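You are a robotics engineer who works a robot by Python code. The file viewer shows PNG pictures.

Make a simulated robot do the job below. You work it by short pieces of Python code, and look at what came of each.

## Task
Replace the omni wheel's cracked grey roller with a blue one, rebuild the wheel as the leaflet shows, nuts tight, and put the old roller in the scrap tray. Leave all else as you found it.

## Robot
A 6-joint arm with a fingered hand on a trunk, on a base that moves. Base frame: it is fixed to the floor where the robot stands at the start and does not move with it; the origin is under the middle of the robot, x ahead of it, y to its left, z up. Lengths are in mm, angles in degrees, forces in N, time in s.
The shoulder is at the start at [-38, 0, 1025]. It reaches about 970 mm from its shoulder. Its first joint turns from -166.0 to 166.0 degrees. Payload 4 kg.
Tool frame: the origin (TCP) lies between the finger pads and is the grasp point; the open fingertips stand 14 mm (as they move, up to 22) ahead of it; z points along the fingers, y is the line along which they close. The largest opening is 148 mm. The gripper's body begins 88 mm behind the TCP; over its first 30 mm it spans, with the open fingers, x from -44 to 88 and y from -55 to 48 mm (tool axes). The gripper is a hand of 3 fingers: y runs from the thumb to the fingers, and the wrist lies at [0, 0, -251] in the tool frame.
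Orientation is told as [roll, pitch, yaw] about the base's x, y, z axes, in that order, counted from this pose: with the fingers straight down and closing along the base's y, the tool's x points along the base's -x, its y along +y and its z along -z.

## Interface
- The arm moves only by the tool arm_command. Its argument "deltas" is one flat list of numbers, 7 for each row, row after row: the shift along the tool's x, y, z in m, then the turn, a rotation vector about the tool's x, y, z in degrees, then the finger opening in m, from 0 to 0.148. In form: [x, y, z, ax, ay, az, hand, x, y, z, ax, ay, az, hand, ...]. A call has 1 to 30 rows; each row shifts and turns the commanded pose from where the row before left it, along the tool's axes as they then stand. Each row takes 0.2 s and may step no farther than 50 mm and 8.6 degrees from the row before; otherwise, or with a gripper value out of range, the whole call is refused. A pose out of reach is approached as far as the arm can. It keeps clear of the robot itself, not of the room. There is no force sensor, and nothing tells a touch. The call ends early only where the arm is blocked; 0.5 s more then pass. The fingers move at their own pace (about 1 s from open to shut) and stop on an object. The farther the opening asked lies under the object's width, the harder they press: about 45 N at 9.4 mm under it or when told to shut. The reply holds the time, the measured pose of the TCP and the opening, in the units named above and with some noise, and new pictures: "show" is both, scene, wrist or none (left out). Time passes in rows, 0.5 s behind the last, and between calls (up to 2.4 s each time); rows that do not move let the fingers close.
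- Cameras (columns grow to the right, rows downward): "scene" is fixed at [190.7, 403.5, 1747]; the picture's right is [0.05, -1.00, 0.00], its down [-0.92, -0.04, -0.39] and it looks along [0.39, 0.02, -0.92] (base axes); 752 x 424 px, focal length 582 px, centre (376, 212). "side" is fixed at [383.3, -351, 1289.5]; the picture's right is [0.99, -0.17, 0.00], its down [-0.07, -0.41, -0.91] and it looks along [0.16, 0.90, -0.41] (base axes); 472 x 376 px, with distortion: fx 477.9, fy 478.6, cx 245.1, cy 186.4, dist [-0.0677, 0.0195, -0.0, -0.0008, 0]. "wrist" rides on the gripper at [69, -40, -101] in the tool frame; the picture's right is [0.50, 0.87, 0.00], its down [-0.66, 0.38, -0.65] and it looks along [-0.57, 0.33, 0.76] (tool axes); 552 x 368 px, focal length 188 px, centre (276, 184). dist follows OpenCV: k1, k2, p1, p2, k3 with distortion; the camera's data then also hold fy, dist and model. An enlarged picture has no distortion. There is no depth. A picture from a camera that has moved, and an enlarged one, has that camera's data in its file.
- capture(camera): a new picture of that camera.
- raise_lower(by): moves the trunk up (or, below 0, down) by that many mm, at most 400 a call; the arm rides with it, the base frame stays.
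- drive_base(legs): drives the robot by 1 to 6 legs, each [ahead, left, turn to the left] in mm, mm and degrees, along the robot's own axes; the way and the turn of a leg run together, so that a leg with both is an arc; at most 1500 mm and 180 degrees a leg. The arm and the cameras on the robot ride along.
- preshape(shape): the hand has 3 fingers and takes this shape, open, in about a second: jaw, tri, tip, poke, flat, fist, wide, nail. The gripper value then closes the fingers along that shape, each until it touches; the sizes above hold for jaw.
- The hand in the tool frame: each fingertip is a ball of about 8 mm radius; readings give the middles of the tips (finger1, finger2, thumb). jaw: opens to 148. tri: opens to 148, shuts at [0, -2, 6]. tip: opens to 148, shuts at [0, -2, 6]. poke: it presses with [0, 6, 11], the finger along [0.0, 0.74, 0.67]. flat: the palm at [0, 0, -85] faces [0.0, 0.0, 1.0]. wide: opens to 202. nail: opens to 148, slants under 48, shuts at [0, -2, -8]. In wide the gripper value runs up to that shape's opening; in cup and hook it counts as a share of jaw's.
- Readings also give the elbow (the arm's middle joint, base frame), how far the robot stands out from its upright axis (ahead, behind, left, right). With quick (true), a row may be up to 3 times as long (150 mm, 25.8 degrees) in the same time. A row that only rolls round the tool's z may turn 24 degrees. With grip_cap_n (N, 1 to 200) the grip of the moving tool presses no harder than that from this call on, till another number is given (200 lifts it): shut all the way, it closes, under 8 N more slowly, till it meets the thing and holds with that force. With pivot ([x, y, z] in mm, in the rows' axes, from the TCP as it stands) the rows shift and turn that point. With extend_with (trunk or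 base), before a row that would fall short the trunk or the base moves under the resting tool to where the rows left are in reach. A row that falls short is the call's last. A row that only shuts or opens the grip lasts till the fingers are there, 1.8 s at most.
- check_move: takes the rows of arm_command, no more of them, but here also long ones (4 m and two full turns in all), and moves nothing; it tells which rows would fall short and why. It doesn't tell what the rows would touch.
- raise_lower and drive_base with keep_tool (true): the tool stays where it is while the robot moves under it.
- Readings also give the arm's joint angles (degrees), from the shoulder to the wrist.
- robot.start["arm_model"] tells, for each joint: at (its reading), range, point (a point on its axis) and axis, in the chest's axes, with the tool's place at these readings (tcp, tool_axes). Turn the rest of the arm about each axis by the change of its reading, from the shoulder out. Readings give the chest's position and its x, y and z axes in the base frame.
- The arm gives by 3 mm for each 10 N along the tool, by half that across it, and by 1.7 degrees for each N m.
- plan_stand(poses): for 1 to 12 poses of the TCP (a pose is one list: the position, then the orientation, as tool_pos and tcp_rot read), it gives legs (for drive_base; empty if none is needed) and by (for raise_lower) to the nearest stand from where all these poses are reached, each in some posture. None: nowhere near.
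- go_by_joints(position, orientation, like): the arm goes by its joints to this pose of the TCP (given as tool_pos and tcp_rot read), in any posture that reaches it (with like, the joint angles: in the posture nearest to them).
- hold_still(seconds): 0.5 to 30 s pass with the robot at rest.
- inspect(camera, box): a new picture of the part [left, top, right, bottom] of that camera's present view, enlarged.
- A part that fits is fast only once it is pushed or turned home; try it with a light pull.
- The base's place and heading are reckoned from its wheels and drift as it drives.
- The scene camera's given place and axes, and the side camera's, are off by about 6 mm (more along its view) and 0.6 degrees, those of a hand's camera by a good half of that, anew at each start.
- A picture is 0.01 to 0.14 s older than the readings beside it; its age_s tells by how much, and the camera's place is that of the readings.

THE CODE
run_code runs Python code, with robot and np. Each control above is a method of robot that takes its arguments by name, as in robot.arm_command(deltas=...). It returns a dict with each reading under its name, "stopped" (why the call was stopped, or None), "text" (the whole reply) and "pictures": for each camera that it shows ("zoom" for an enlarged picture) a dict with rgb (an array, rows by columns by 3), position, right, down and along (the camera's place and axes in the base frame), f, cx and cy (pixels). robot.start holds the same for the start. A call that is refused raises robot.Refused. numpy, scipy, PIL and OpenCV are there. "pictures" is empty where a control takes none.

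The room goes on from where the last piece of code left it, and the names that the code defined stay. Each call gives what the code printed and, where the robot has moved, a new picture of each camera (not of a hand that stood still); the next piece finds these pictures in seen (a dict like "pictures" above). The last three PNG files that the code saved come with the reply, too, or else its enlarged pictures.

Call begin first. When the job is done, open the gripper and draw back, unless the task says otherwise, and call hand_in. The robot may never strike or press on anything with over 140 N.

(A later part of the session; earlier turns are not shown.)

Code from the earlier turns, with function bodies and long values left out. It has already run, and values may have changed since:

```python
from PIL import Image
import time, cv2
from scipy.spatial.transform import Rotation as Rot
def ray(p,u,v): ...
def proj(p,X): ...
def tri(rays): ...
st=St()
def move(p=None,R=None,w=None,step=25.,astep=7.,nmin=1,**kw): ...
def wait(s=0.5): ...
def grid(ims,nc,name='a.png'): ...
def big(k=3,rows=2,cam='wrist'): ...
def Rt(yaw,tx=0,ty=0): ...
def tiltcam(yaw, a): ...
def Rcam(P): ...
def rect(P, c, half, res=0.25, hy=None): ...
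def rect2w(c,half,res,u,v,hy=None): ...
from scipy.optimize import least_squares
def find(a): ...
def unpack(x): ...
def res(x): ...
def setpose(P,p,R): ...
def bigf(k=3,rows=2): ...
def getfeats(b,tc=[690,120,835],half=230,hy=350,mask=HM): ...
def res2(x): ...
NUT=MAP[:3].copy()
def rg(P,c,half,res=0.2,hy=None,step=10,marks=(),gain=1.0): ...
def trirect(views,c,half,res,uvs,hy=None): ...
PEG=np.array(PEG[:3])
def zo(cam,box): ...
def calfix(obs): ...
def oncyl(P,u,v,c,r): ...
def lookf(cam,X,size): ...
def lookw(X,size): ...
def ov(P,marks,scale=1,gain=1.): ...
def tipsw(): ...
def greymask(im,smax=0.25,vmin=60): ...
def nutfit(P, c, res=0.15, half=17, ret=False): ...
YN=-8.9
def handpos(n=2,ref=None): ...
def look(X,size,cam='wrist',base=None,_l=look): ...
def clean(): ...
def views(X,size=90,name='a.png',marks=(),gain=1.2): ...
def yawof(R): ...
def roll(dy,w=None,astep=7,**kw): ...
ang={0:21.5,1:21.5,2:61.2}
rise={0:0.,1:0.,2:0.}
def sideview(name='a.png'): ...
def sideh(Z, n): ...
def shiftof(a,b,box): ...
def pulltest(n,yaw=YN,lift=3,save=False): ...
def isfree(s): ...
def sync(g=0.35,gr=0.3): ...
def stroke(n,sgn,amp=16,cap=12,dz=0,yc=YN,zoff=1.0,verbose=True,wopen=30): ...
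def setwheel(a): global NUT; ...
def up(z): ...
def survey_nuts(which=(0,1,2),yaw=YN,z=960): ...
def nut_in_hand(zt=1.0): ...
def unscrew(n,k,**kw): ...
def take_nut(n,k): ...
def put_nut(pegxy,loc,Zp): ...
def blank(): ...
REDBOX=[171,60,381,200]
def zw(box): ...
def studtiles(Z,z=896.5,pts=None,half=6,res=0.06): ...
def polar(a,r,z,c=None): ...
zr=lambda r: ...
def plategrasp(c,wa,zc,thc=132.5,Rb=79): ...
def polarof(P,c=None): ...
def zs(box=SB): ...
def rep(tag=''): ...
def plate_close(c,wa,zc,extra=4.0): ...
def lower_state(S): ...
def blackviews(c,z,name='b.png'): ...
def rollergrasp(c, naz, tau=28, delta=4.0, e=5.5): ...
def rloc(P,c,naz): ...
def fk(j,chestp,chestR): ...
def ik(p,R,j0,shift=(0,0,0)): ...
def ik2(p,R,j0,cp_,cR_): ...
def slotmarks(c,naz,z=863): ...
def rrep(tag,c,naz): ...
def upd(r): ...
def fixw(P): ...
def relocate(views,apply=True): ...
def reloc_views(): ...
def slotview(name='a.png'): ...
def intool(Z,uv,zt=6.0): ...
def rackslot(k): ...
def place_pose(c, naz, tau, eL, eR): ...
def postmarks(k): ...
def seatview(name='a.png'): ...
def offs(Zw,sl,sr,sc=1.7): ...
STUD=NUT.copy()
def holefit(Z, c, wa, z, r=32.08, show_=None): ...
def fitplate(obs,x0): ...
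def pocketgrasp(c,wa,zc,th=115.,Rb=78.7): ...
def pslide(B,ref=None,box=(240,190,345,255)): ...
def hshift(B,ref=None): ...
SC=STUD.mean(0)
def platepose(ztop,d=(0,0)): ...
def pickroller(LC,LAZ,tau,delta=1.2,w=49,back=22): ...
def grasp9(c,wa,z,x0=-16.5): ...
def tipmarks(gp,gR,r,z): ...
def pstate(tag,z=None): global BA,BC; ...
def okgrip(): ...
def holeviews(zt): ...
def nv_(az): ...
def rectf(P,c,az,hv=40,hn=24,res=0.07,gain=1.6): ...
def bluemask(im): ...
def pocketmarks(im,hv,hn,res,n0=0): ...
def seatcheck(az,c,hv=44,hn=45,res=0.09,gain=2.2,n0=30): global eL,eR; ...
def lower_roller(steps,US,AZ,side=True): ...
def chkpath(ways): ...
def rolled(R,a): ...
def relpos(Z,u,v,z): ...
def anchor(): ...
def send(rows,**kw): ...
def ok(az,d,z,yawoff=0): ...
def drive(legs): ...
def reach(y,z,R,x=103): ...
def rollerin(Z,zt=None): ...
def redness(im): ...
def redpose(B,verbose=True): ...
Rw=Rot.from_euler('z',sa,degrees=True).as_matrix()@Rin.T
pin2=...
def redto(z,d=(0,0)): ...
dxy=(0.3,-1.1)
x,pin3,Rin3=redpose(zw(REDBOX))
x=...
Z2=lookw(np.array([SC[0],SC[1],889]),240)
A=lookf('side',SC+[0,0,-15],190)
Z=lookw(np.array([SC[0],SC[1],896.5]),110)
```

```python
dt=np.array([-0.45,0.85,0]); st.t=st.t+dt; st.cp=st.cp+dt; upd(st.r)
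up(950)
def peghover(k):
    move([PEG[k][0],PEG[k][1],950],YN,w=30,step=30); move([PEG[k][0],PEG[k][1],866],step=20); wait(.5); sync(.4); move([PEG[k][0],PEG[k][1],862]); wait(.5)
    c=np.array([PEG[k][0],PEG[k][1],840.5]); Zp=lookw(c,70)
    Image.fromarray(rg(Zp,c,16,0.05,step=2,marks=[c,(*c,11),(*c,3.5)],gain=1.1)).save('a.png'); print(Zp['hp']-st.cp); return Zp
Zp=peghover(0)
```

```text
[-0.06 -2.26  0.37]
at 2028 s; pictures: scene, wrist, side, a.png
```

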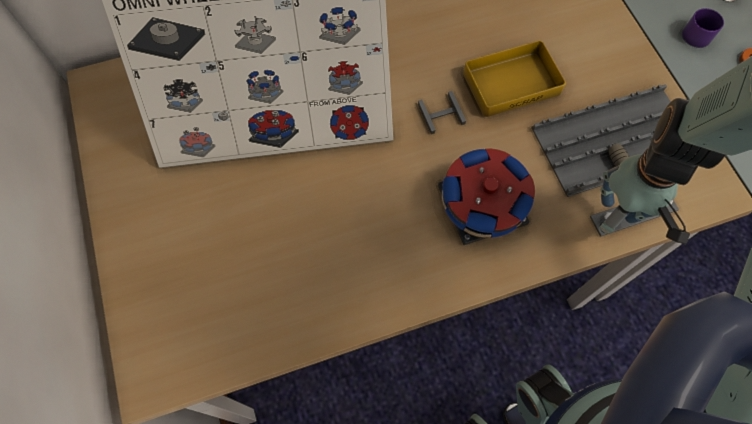

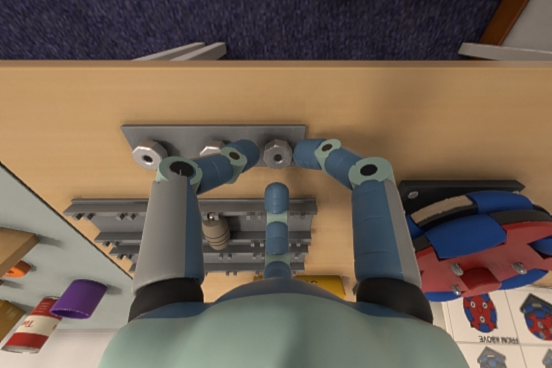

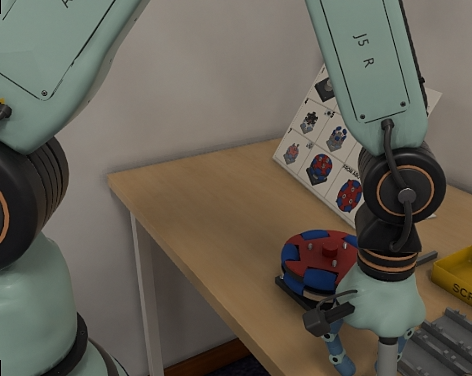

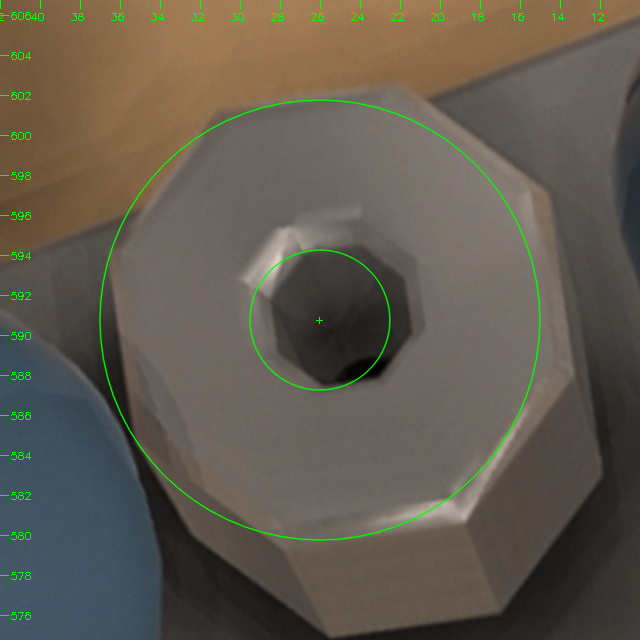

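```python
def picknut(k,Zp,px):
    c=np.array([PEG[k][0],PEG[k][1],840.5]); X=rect2w(c,16,0.05,*px); t=X-(Zp['hp']-st.cp)*[1,1,0]; print(X-c,t-c)
    move([t[0],t[1],841.0],step=5); wait(.5); st.pc=X; rep('at')
    for cap in (2,6,10): move(w=0,grip_cap_n=cap); rep(cap)
    box=[216,120,336,200]; A=zw(box); ims=[A['rgb']]
    for dz in (2,2,3,4,5):
        move(st.cp+[0,0,dz],step=3); Bz=zw(box); s=shiftof(A['rgb'],Bz['rgb'],(256,205,296,250)); print(dz,s,(st.p-st.cp).round(1),st.w)
        if abs(s[1])>6: print('slip'); break
    move(st.cp+[0,0,15]); ims.append(zw(box)['rgb']); grid(ims,2,'a.png')
picknut(0,Zp,(341,313))
```

```text
[ 0.33 -1.07  0.  ] [0.38 1.19 0.  ]
at w 29.7 e [-0.36 -0.34  0.54] [ 0. -0.  0.] tips [137.27  22.88 835.44  24.88  23.33 835.64 258.72  21.26 835.74] [21.39 22.87 23.1 ]
2 w 19.7 e [-0.46 -0.44  0.84] [ 0. -0.  0.] tips [138.75  18.93 835.74  27.28  20.08 835.94 258.43  16.48 835.64] [17.45 19.69 18.2 ]
6 w 19.7 e [-0.36 -0.34  0.54] [ 0. -0.  0.] tips [138.17  18.47 836.34  27.72  18.55 835.24 258.7   16.36 835.34] [17.01 18.02 18.2 ]
10 w 20.0 e [-0.36 -0.34  0.54] [ 0. -0.  0.] tips [136.77  17.81 835.24  28.09  18.39 835.64 259.26  15.15 837.14] [16.31 17.85 17.  ]
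2 (-3, 0, 1.0) [-0.9 -0.6  0.1] 20.2
2 (-5, 0, 1.0) [-1.   0.1  0.6] 20.6
3 (-4, 0, 1.0) [-0.5 -0.7 -0.8] 20.6
4 (-2, -2, 1.0) [-0.8 -1.4 -0.2] 20.6
5 (-3, -2, 1.0) [-0.3 -1.3 -0.2] 20.7
at 2036 s; pictures: scene, wrist, side, a.png
```

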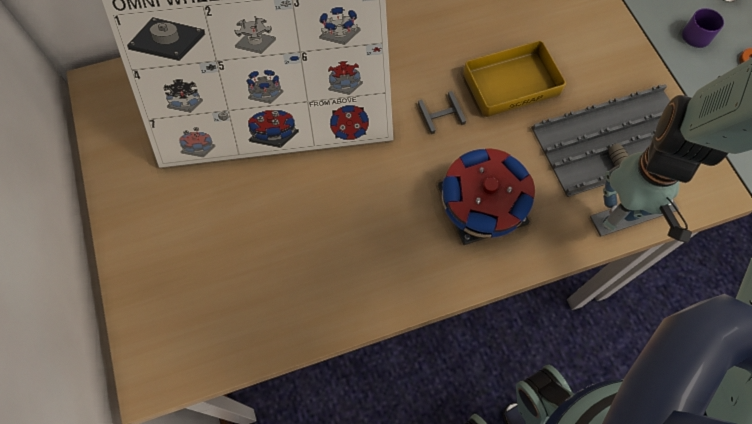

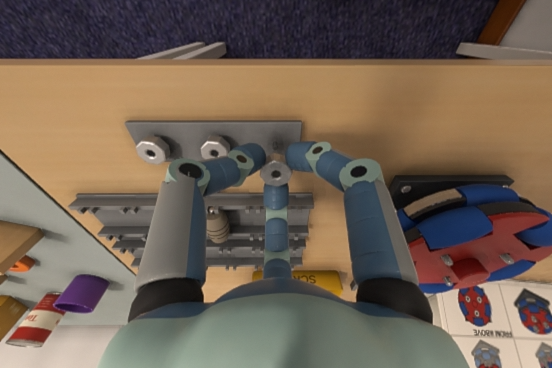

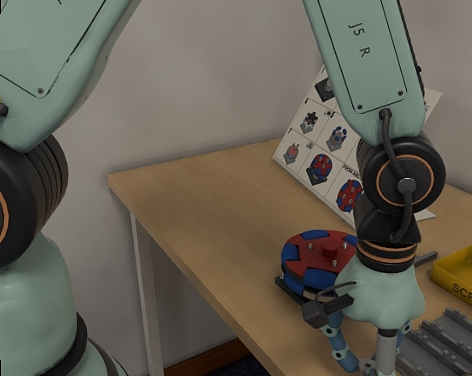

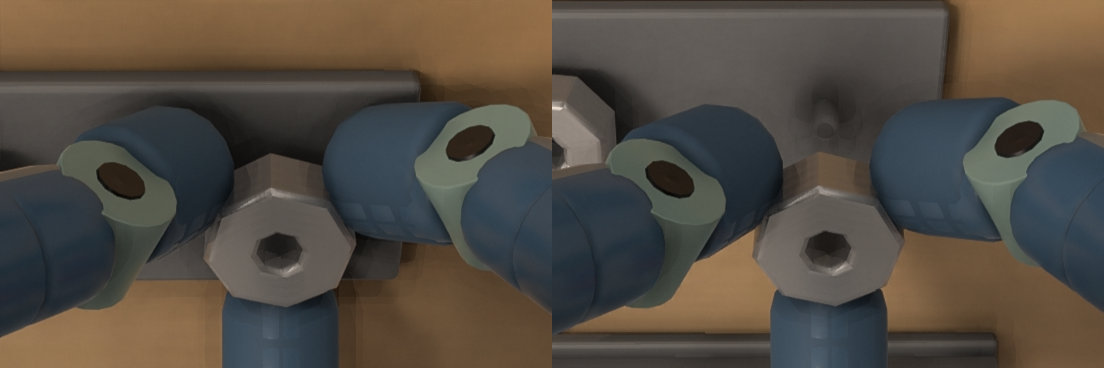

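```python
def studhover(n):
    up(945); move([STUD[n][0],STUD[n][1],945],YN,step=15); move([STUD[n][0],STUD[n][1],930],step=8); wait(.5); sync(.4); move([STUD[n][0],STUD[n][1],928]); wait(.5)
    Z=zw([231,122,321,192]); ref=Z['hp']+Z['hR']@[0,0,0.7]; q=nutfit(Z,ref,ret=True)
    t1=rg(Z,ref,13,0.05,step=2,marks=[ref,(*ref,4.4)],gain=1.3); t2=rg(Z,STUD[n],13,0.05,step=2,marks=[STUD[n],(*STUD[n],1.9)],gain=1.3)
    grid([t1,t2,cv2.resize(q['im'],(520,520))],3,'a.png'); print('fit',q['c']-ref,q['r'],q['a'],q['q'],Z['hp']-st.cp); return Z,ref,q
Zh,ref,q=studhover(0)
```

```text
fit [1.39 0.16 0.  ] 11.165909457583057 5.023062044537697 0.5272045028142589 [-0.49  0.13  1.4 ]
at 2043 s; pictures: scene, wrist, side, a.png
```

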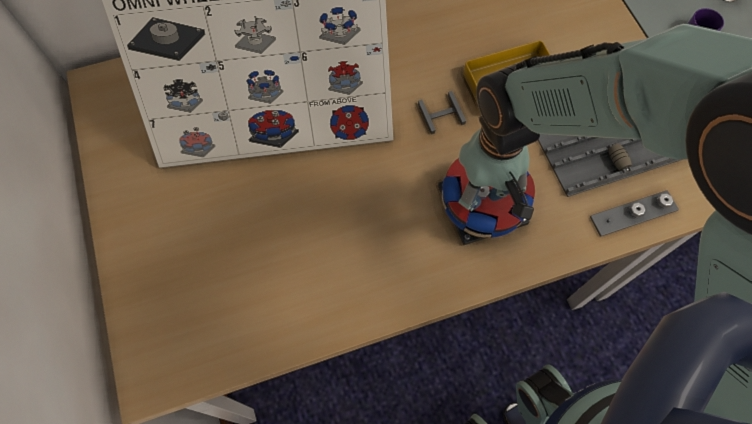

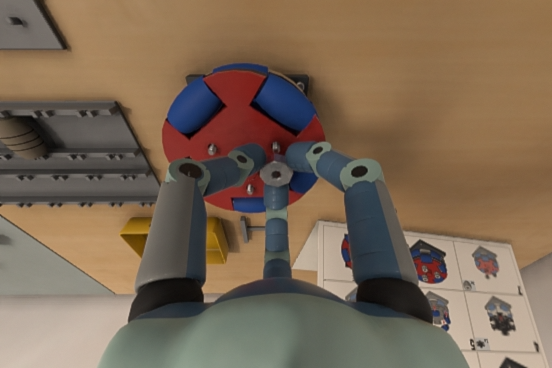

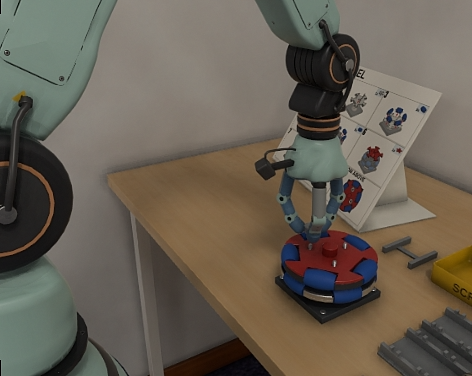

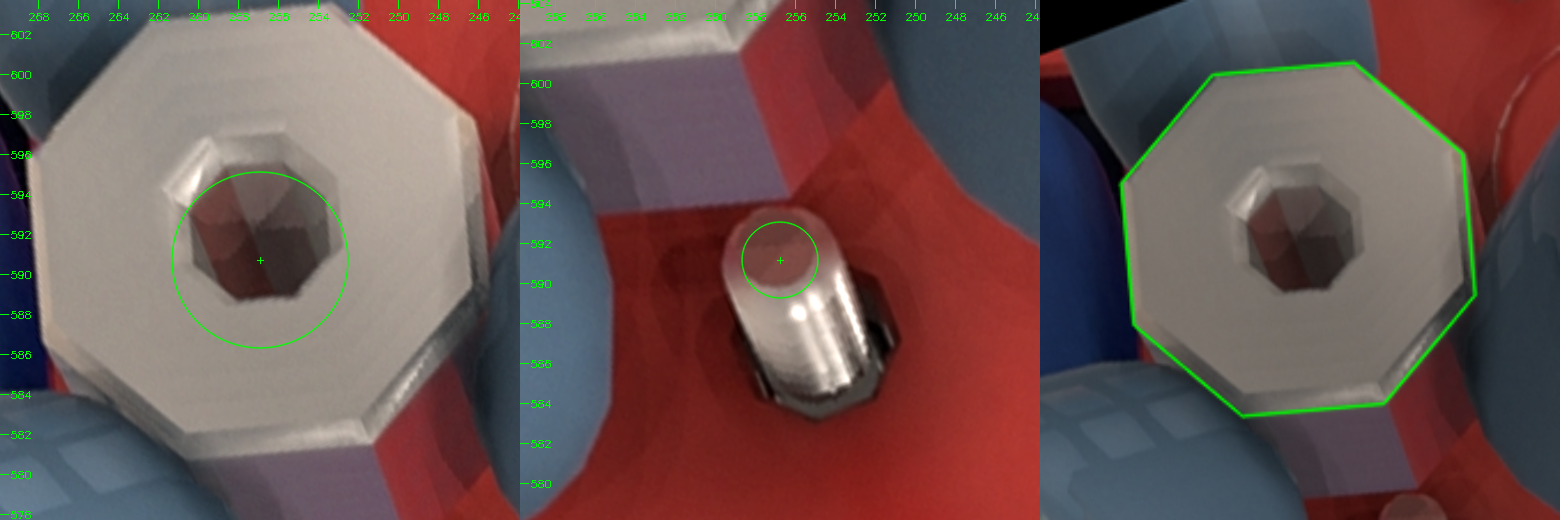

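```python
def lowernut(n,d,zs=(916,914,912.5,911,910,909.2)):
    t=st.cp+[d[0],d[1],0]; box=[216,120,336,200]
    move([t[0],t[1],919],step=4); wait(.5); A=zw(box); ims=[A['rgb']]
    for z in zs:
        move([t[0],t[1],z],step=2); Bz=zw(box); s=shiftof(A['rgb'],Bz['rgb'],(250,225,304,280)); print(z,(st.p-st.cp).round(1),s,st.w)
        if abs(s[1])>5 or st.p[2]-st.cp[2]>2.2: print('stopped on something'); break
    ims.append(Bz['rgb']); grid(ims,2,'a.png')
    Image.fromarray(ov(lookf('side',STUD[n]+[0,0,5],80),[NUT[n]+[0,0,4]],1.6,1.4)).save('b.png')
lowernut(0,(-1.2,-0.2))
```

```text
916 [-1.5  0.4 -0.1] (0, 0, 1.0) 21.4
914 [-1.8 -0.7  0.6] (0, 0, 1.0) 21.4
912.5 [-0.9 -0.1 -0.4] (0, 1, 0.99) 20.5
911 [-1.3  0.5  1.1] (1, 1, 0.99) 20.4
910 [-0.7  0.2  1.9] (1, 2, 0.99) 20.4
909.2 [-0.6  0.1  2.4] (2, 2, 0.99) 20.4
stopped on something
at 2048 s; pictures: scene, wrist, side, a.png, b.png
```

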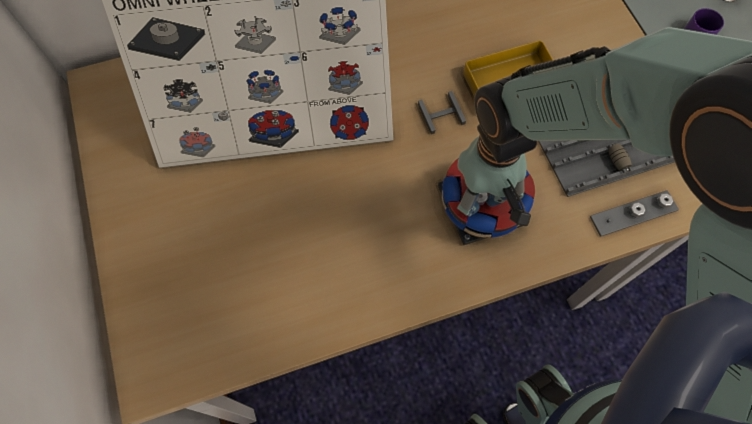

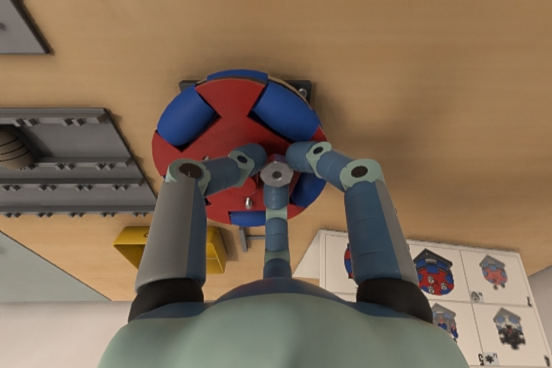

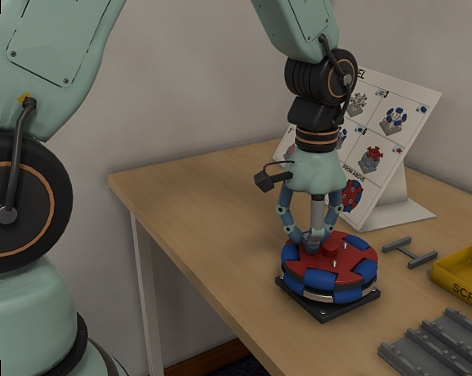

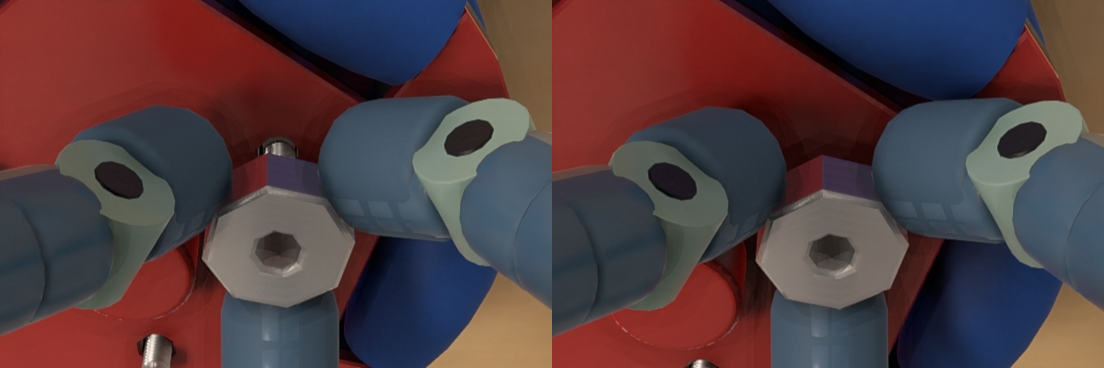

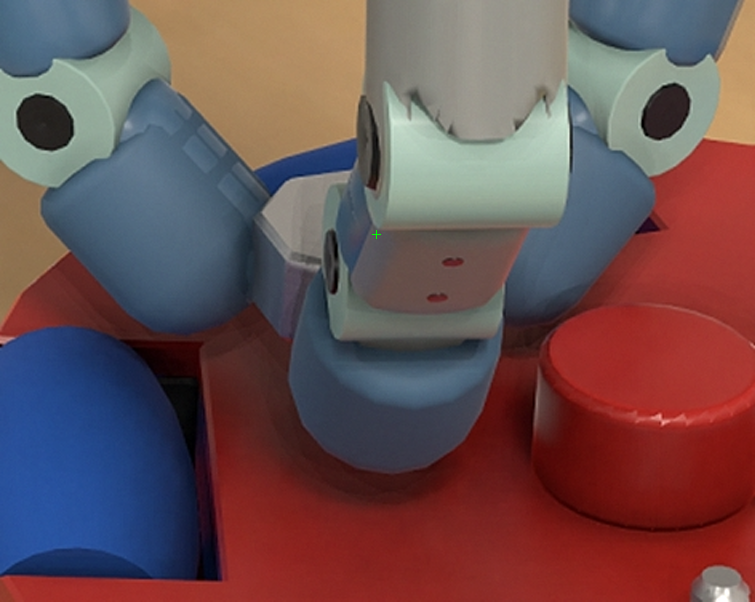

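```python
p0=st.cp.copy(); p0[2]=909.8
zs=[]
for d,y in (((0,0),YN+12),((0.8,0),YN),((0,0.8),YN-12),((-0.8,0),YN),((0,-0.8),YN+12),((0,0),YN+16)):
    move(p0+[d[0],d[1],0],y,astep=6); print(d,y,(st.p-p0).round(1),st.w)
Image.fromarray(ov(lookf('side',STUD[0]+[0,0,5],80),[NUT[0]+[0,0,4]],1.6,1.4)).save('b.png')
Image.fromarray(ov(zw([216,120,336,200]),[],1.5,1.3)).save('a.png')
```

```text
(0, 0) 3.0999999999999996 [-0.5  0.3  0.8] 19.3
(0.8, 0) -8.9 [ 0.2 -0.2 -0.1] 19.6
(0, 0.8) -20.9 [-0.5  1.8 -0.7] 20.3
(-0.8, 0) -8.9 [-1.2 -0.3  0.2] 19.5
(0, -0.8) 3.0999999999999996 [-0.7  0.6  1.5] 18.6
(0, 0) 7.1 [-1.6  0.7  1.6] 20.1
at 2053 s; pictures: scene, wrist, side, b.png, a.png
```

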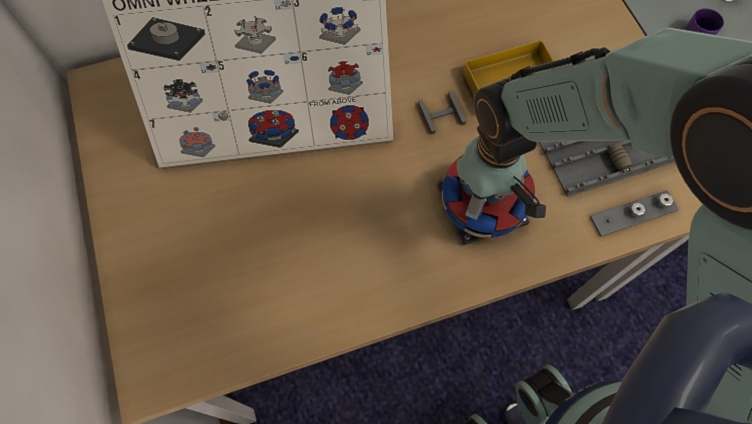

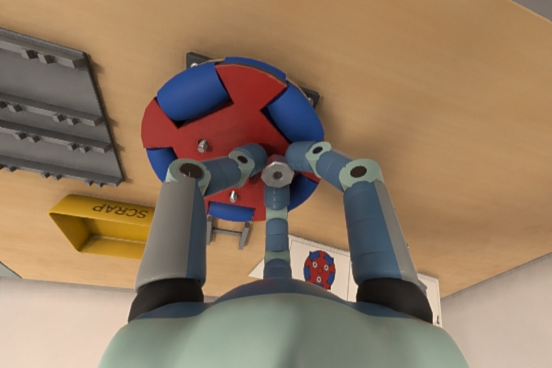

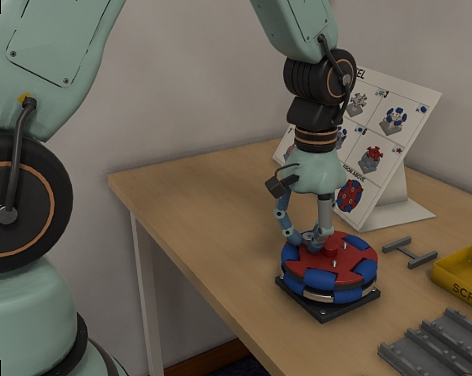

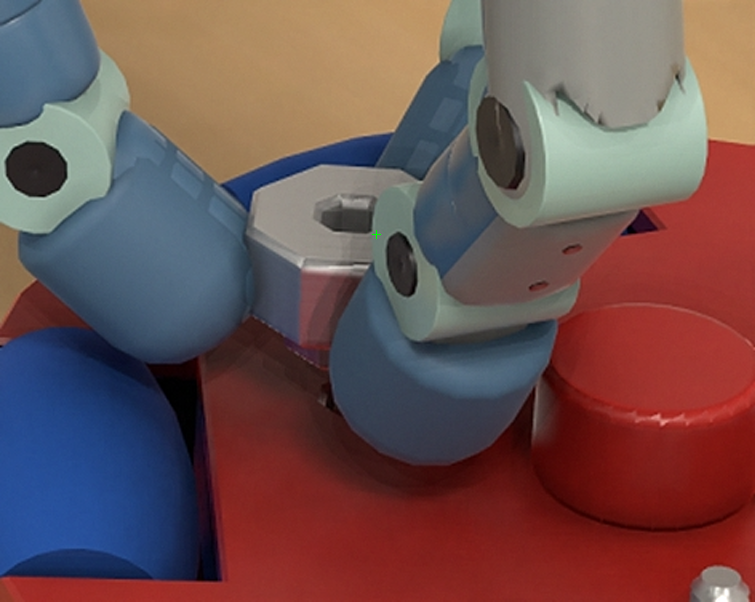

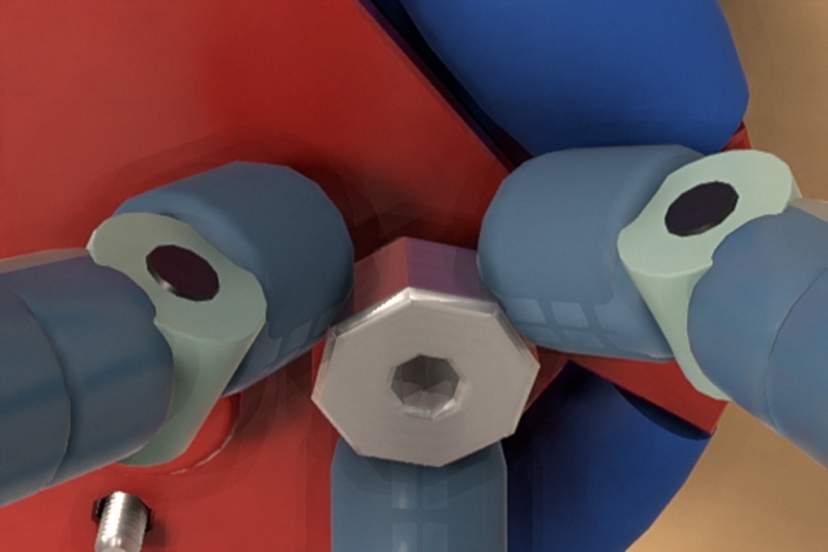

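```python
move(st.cp+[0,0,8],step=3); wait(.5)
A=lookf('side',STUD[0]+[0,0,10],80); Zw_=zw([231,122,321,192])
Image.fromarray(ov(A,[STUD[0]],2,1.4)).save('b.png'); Image.fromarray(ov(Zw_,[STUD[0]],2,1.3)).save('a.png'); print(st.p,st.cp)
```

```text
[590.88 257.   919.44] [590.   256.57 917.8 ]
at 2054 s; pictures: scene, wrist, side, b.png, a.png
```

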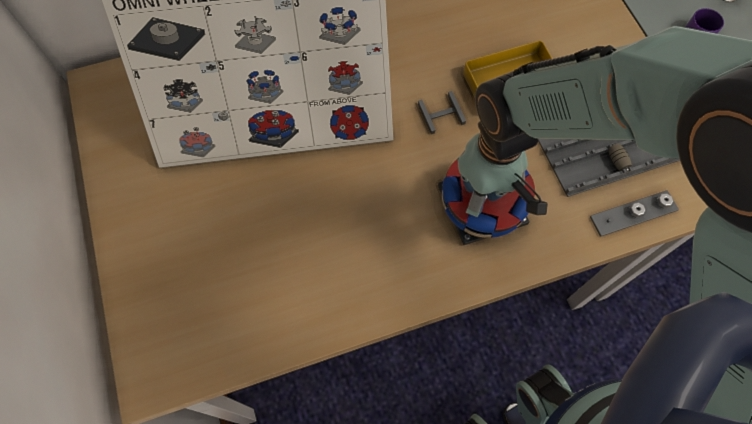

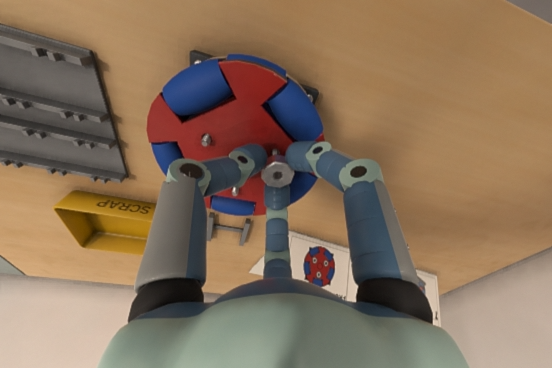

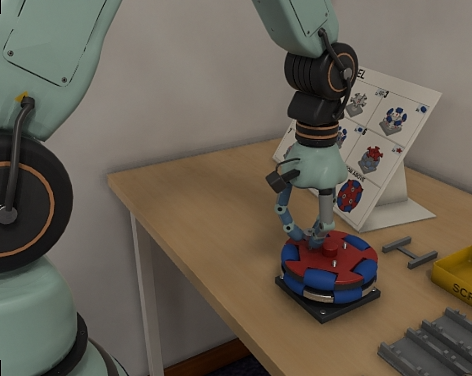

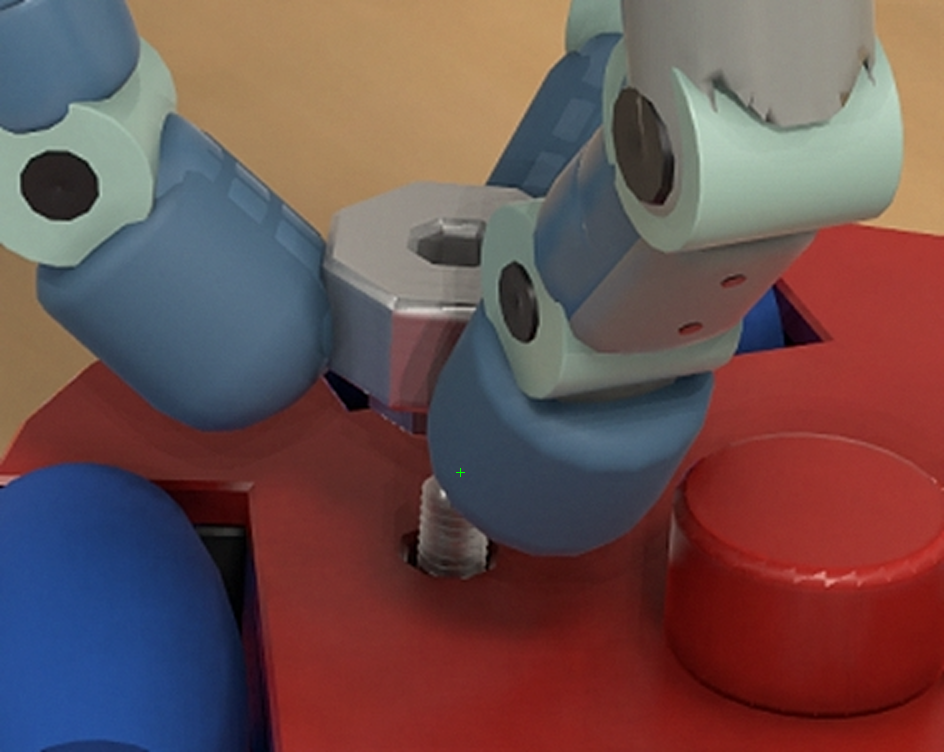

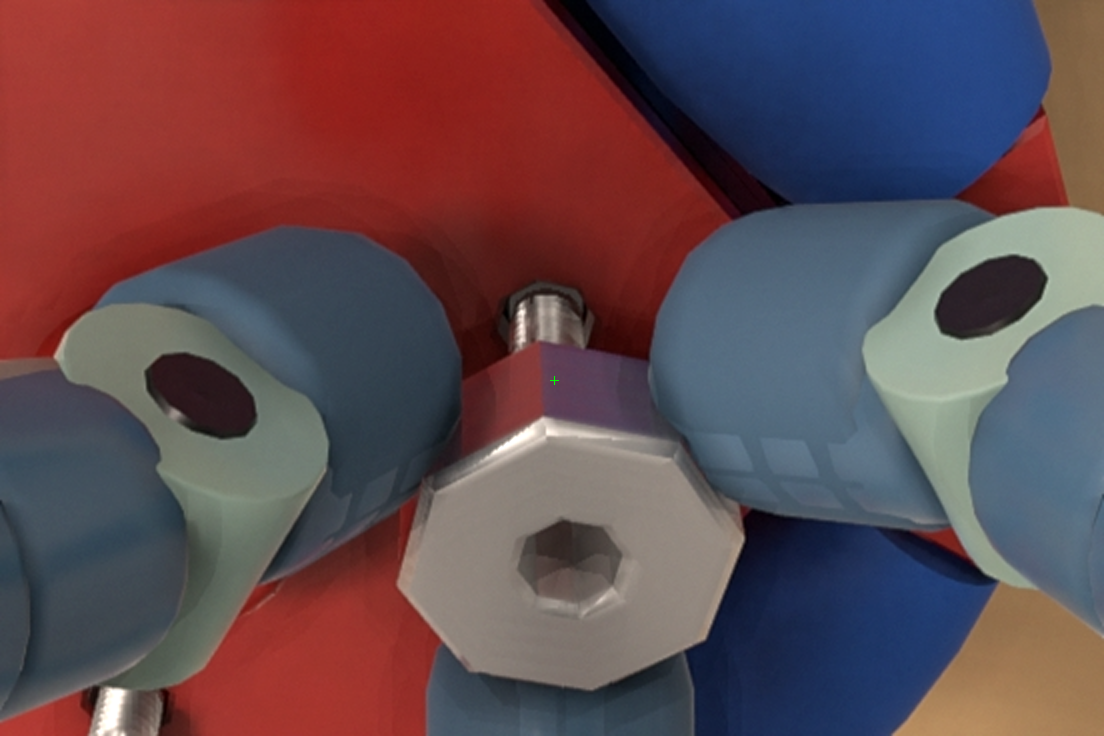

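```python
X,e_=tri([ray(Zw_,571/2,565/2),ray(A,457/2,241/2)]); print('nut top',X,e_,'in hand',Zw_['hR'].T@(X-Zw_['hp']))
Xs,e_=tri([ray(Zw_,546/2,322/2),ray(A,450/2,556/2)]); print('stud hole',Xs,e_, STUD[0])
# PnP on the top face's corners and one lower corner
top=np.array([(546,418),(682,438),(745,537),(708,643),(592,690),(470,672),(398,585),(425,479)])/2
def nutpts(x):
    R=Rot.from_rotvec([x[3],x[4],0],degrees=True).as_matrix(); a=np.radians(x[5]-45*np.arange(8)); r=11/np.cos(np.pi/8)
    L=np.vstack([np.stack([r*np.cos(a),r*np.sin(a),-0.6+0*a],1),[[0,0,0]]]); return x[:3]+L@R.T
s=least_squares(lambda x:(proj(Zw_,nutpts(x))-np.vstack([top,[[571/2,565/2]]])).ravel(),[*X,0,0,215]); print(s.x,s.fun.round(1))
print(proj(A,np.array([X,X-[0,0,16],STUD[0],STUD[0]-[0,0,7.5]]))*2)
```

```text
nut top [589.95 257.31 919.59] [np.float64(0.49484895573847665), np.float64(0.49484895573854604)] in hand [ 0.28  0.83 -1.29]
stud hole [590.82 255.92 888.8 ] [np.float64(0.3169543124578033), np.float64(0.31695431245773403)] [591.2  256.77 896.5 ]
[590.   257.05 920.63  -1.01  -1.83 225.1 ] [-0.3 -1.4 -0.1  1.7  0.5  0.  -0.9 -1.9  0.9  1.1 -0.3 -0.3 -0.1  0.3  0.3 -0.5  0.2  0.9]
[[461.8  238.25]
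 [449.75 400.23]
 [460.22 472.99]
 [454.62 547.34]]
at 2054 s; pictures: none, as the robot has not moved
```

```python
t=st.cp+[0.9,-0.6,0]; box=[216,120,336,200]; ims=[]
A0=zw(box)
for z in (914,912,910,908.5,907.3):
    move([t[0],t[1],z],step=2); Bz=zw(box); s=shiftof(A0['rgb'],Bz['rgb'],(250,225,304,280)); print(z,(st.p-st.cp).round(1),s,st.w)
    ims.append(ov(lookf('side',STUD[0]+[0,0,5],60),[NUT[0]+[0,0,4]],1.0,1.4))
    if abs(s[1])>5 or st.p[2]-st.cp[2]>2.6: print('stopped on something'); break
grid(ims,3,'a.png')
```

```text
914 [-0.3 -0.8  0.3] (-1, -1, 0.99) 19.3
912 [ 0.9 -0.3 -0.8] (-1, -1, 0.99) 19.3
910 [-1.   0.6  1.2] (-1, -1, 0.99) 19.3
908.5 [-0.5  1.1  0.4] (-2, 0, 0.99) 19.1
907.3 [-0.5  1.1  1.3] (-2, 1, 0.99) 19.1
at 2057 s; pictures: scene, wrist, side, a.png
```

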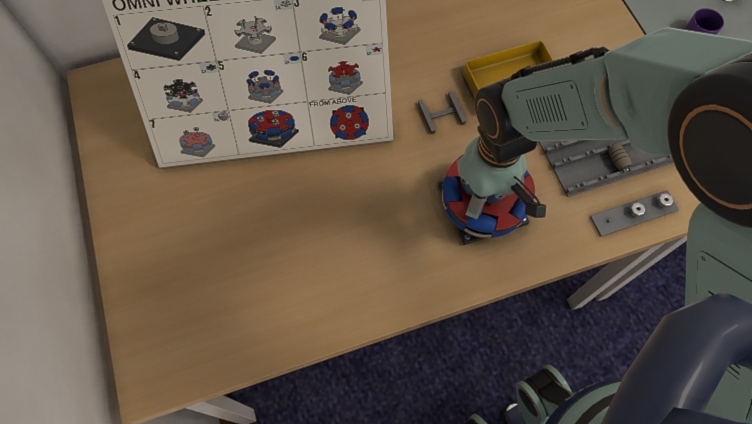

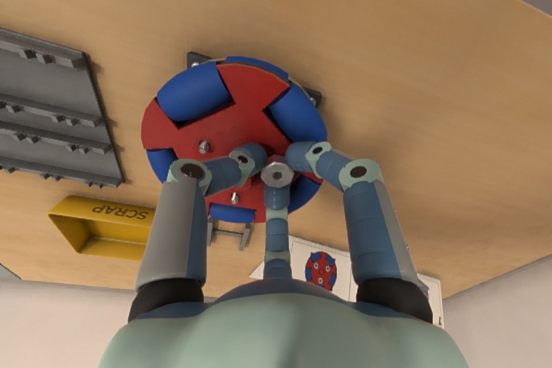

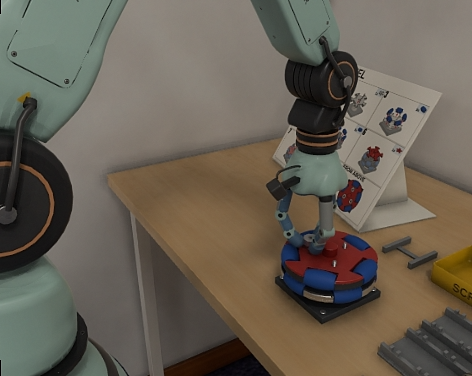

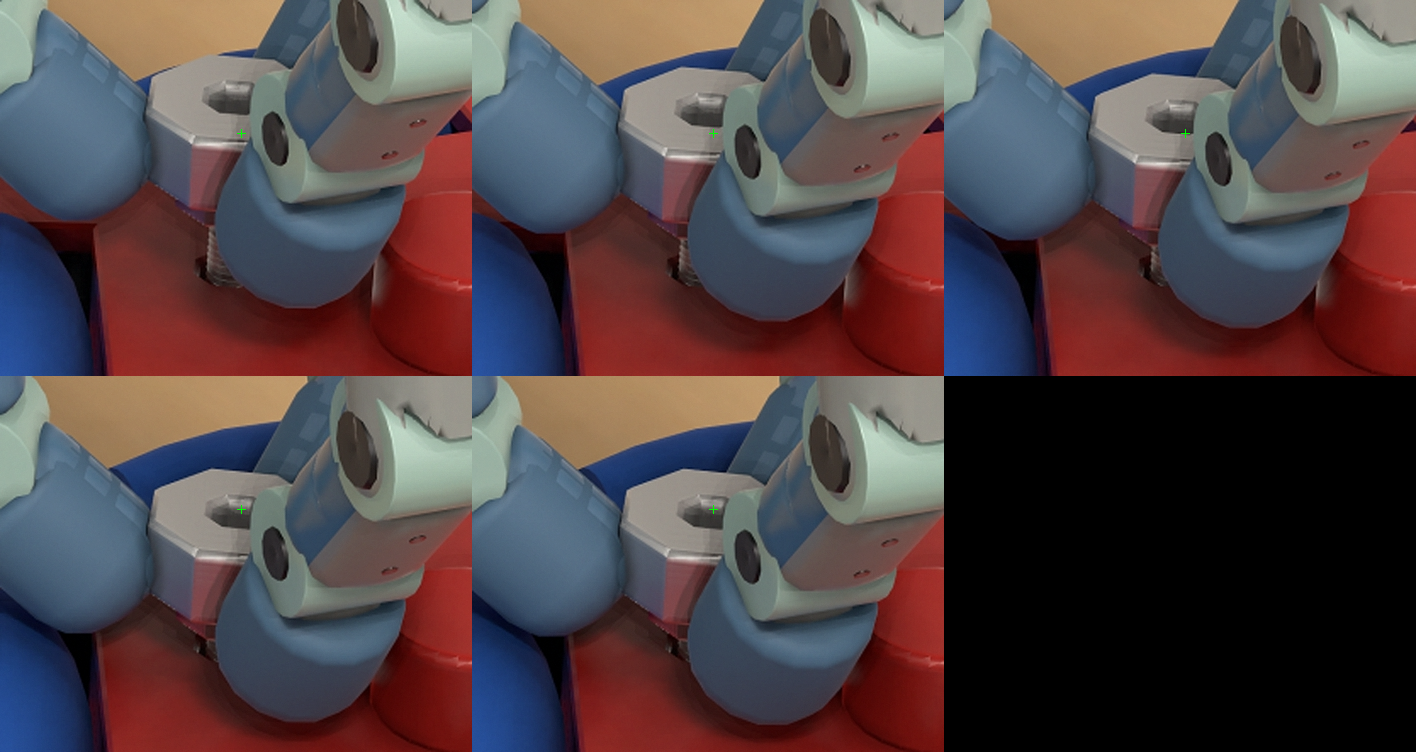

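```python
box=[216,120,336,200]
A=zw(box)
move(st.cp,Rot.from_rotvec([0,0,-33],degrees=True).as_matrix()@st.cR,astep=5); wait(.5)
print(st.p-st.cp, Rot.from_matrix(st.R@st.cR.T).as_rotvec(degrees=True), st.w)
B=zw(box)
move(w=30); wait(.5)
ref=NUT[0]+[0,0,4]; Z=lookw(ref,70); q=nutfit(Z,ref,ret=True)
print(q['c']-ref,q['r'],q['a'],q['q'],st.p-st.cp)
grid([A['rgb'],B['rgb'],cv2.resize(q['im'],(368,368))],3,'a.png')
Image.fromarray(ov(lookf('side',STUD[0]+[0,0,5],80),[NUT[0]+[0,0,4]],1.6,1.4)).save('b.png')
```

```text
[0.19 0.33 0.44] [0.13 0.05 0.25] 20.2
[0.32 0.48 0.  ] 11.0589956909775 36.55334821824868 0.7937915742793792 [-1.31  0.52  0.74]
at 2061 s; pictures: scene, wrist, side, a.png, b.png
```

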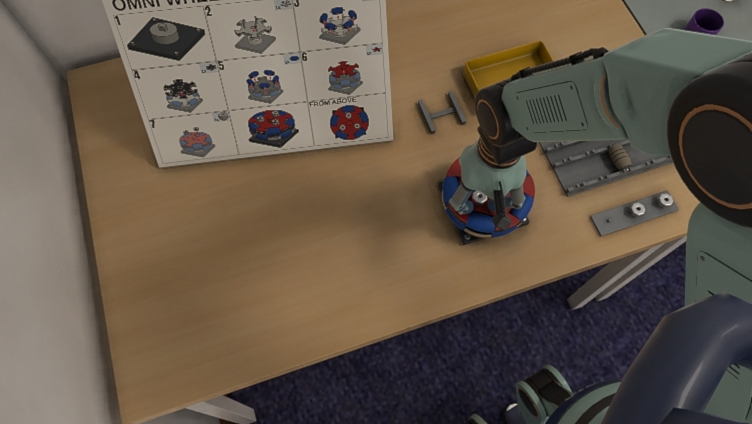

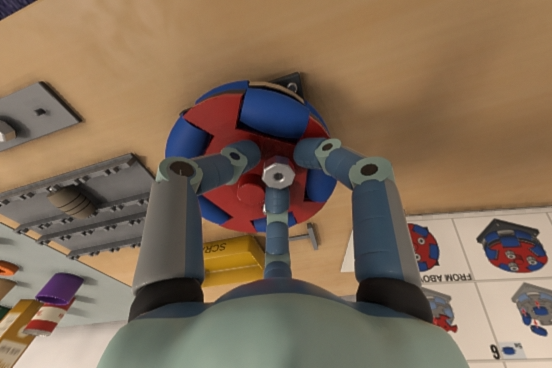

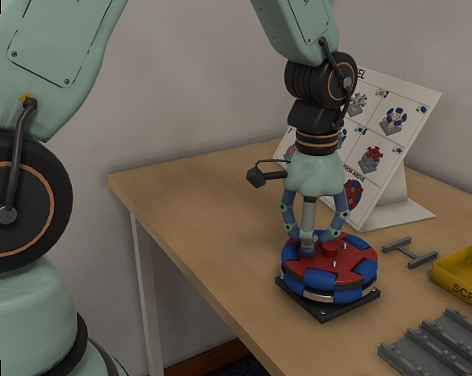

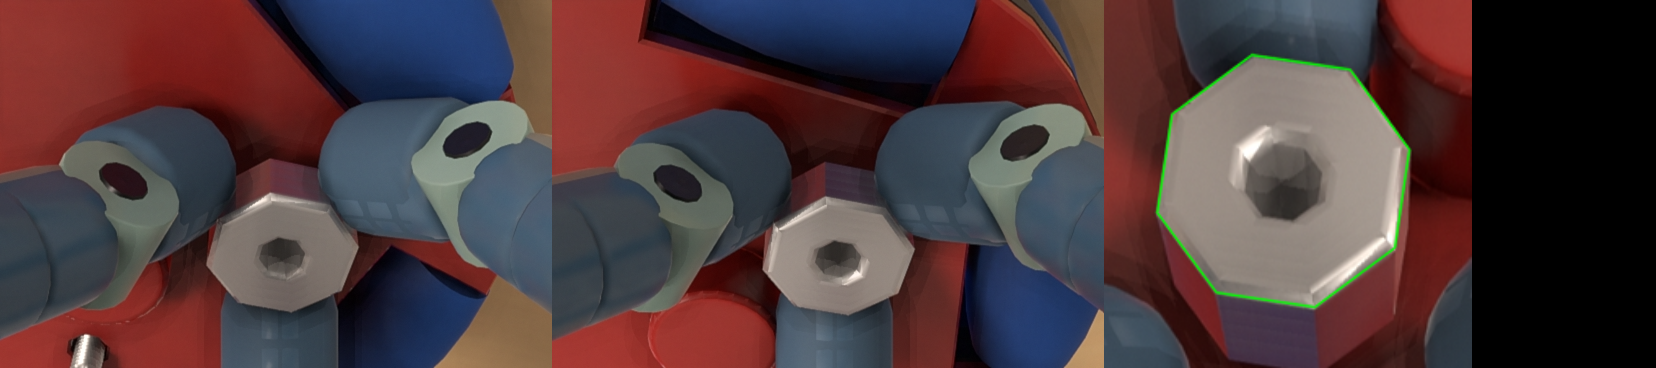

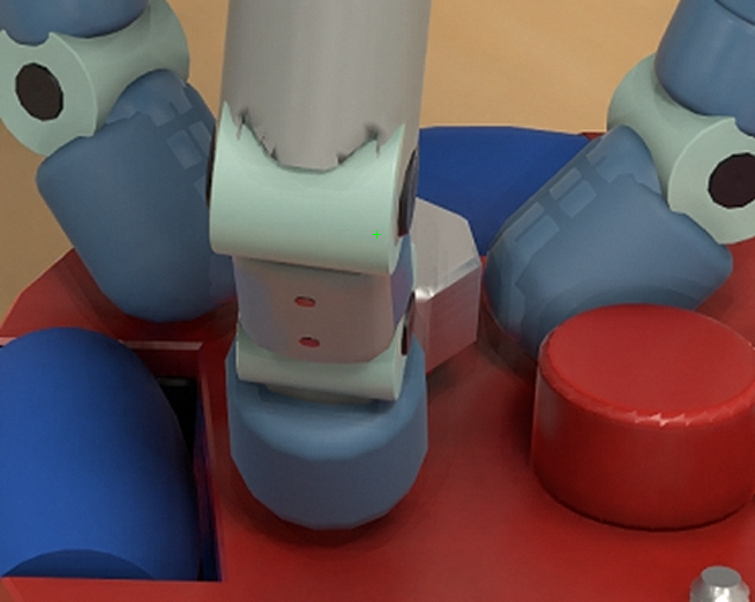

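```python
ang[0]=q['a']+45*32; astart={0:ang[0]+33}
def screw(n,k,amp=16.5,cap=10,dz=-0.1,zoff=1.0,wopen=30,dmin=20):
    for i in range(k):
        d=stroke(n,-1,amp=amp,cap=cap,dz=dz,zoff=zoff,wopen=wopen)
        if d is None: break
        rise[n]=max(0,4-(astart[n]-ang[n])/360)
        if d>-dmin: print('short stroke'); break
    print('rise',rise[n],'turned',astart[n]-ang[n])
rise[0]=3.9
screw(0,8)
Image.fromarray(ov(lookf('side',STUD[0]+[0,0,5],80),[NUT[0]+[0,0,rise[0]]],1.6,1.4)).save('b.png')
```

```text
t2067 ang 1445.5 d -31.1 lag 0.2 w 19.8 20.5 rad [15.9 17.2 17.4] e [-0.76 -0.28  0.02] off [-0.99  0.1 ] r 10.91 q 0.80
t2072 ang 1413.8 d -31.7 lag 0.0 w 19.8 20.5 rad [17.9 15.1 17.4] e [-0.21 -0.5  -0.05] off [-0.58  0.16] r 11.04 q 0.95
t2077 ang 1383.1 d -30.7 lag -0.2 w 19.7 19.2 rad [17.3 17.2 16.2] e [-0.64  0.49 -0.21] off [-0.55  0.36] r 11.02 q 0.85
t2084 ang 1352.1 d -31.1 lag 0.1 w 18.9 20.1 rad [16.9 18.1 16.2] e [ 0.37 -0.92  0.11] off [0.49 0.44] r 10.99 q 0.85
t2089 ang 1320.4 d -31.7 lag -0.2 w 19.9 20.5 rad [17.6 16.9 16.7] e [ 0.36  0.93 -0.43] off [-0.35  0.33] r 10.99 q 0.95
t2094 ang 1290.9 d -29.5 lag -0.3 w 17.3 18.1 rad [18.3 17.6 15.8] e [0.84 0.1  1.21] off [0.18 0.84] r 11.05 q 0.92
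t2098 ang 1259.8 d -31.2 lag -0.3 w 18.3 19.5 rad [17.3 17.6 16.9] e [-0.08 -0.13 -0.93] off [-0.07  0.1 ] r 10.98 q 0.83
t2105 ang 1225.0 d -34.8 lag -0.1 w 18.6 19.0 rad [18.5 16.9 15.5] e [-0.56 -0.33  0.14] off [-0.66  0.63] r 10.93 q 0.89
rise 3.2094380073089486 turned 284.6023173687786
at 2105 s; pictures: scene, wrist, side, b.png
```

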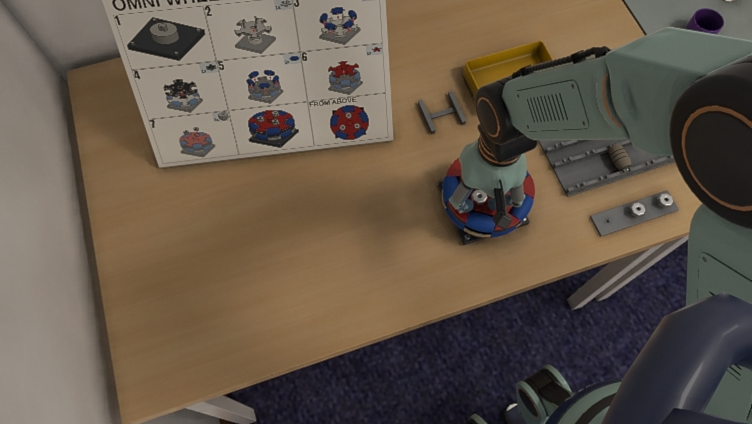

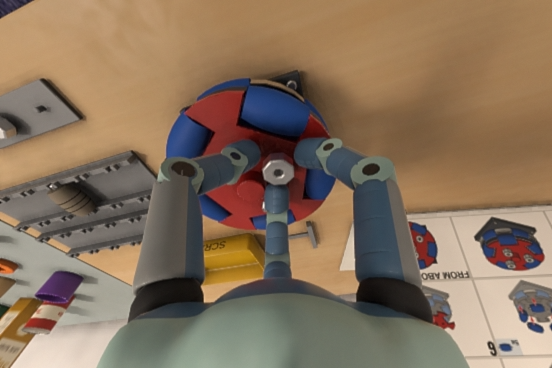

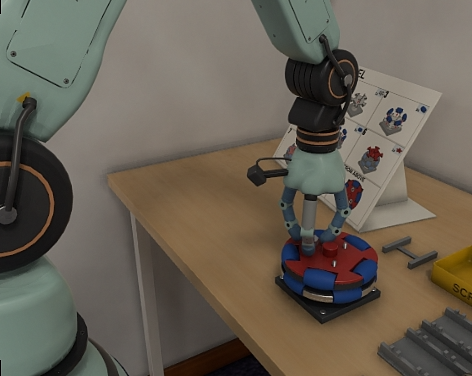

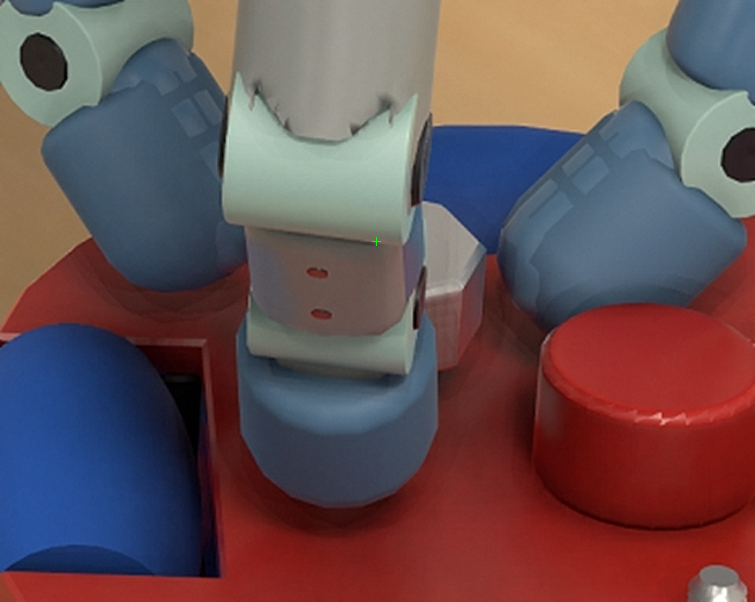

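```python
screw(0,10)
up(945)
Z=lookf('side',STUD[0]+[0,0,5],60); Image.fromarray(ov(Z,[NUT[0]+[0,0,z] for z in (0,2,4)],1.8,1.3)).save('b.png'); ZA1=Z
```

```text
t2111 ang 1196.4 d -28.6 lag -0.1 w 17.6 17.6 rad [17.7 17.3 16.1] e [-0.26  0.05 -0.26] off [-0.92  0.5 ] r 10.95 q 0.95
t2116 ang 1164.3 d -32.1 lag 0.0 w 18.0 17.9 rad [17.1 16.3 16.6] e [ 1.33  0.91 -0.78] off [-0.42  1.3 ] r 10.95 q 0.86
t2121 ang 1130.6 d -33.7 lag -0.3 w 19.2 19.0 rad [17.7 17.3 16.3] e [-0.14  0.45  0.24] off [-0.67  0.46] r 10.93 q 0.84
t2126 ang 1100.7 d -29.8 lag -0.2 w 18.3 17.6 rad [17.5 16.8 16.3] e [ 0.49 -0.2  -0.74] off [-0.95  0.31] r 10.95 q 0.97
t2131 ang 1069.5 d -31.2 lag -0.1 w 18.3 17.9 rad [17.  17.6 15.9] e [1.01 0.36 0.5 ] off [0.03 0.8 ] r 10.98 q 0.87
t2137 ang 1038.0 d -31.5 lag 0.0 w 18.2 17.1 rad [17.5 17.3 15.2] e [ 0.02 -0.23  0.44] off [0.21 0.09] r 10.97 q 0.84
t2142 ang 1008.5 d -29.6 lag 0.1 w 19.3 19.2 rad [16.9 16.4 17.1] e [-0.65  1.74  0.05] off [-0.69  0.83] r 11.01 q 0.95
t2148 ang 980.7 d -27.8 lag -0.1 w 21.4 20.4 rad [19.  17.4 17.3] e [ 0.09 -0.23  0.39] off [-1.01  0.87] r 10.90 q 0.85
t2153 ang 949.0 d -31.7 lag 0.1 w 19.0 19.2 rad [16.3 17.  17.4] e [-0.11 -0.6  -0.33] off [-0.03  1.16] r 11.01 q 0.77
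t2158 ang 919.2 d -29.9 lag -0.0 w 18.8 18.8 rad [17.3 16.2 15.8] e [0.61 0.8  1.04] off [-0.14  0.78] r 11.03 q 0.96
rise 2.3599971116155736 turned 590.4010398183934
at 2159 s; pictures: scene, wrist, side, b.png
```

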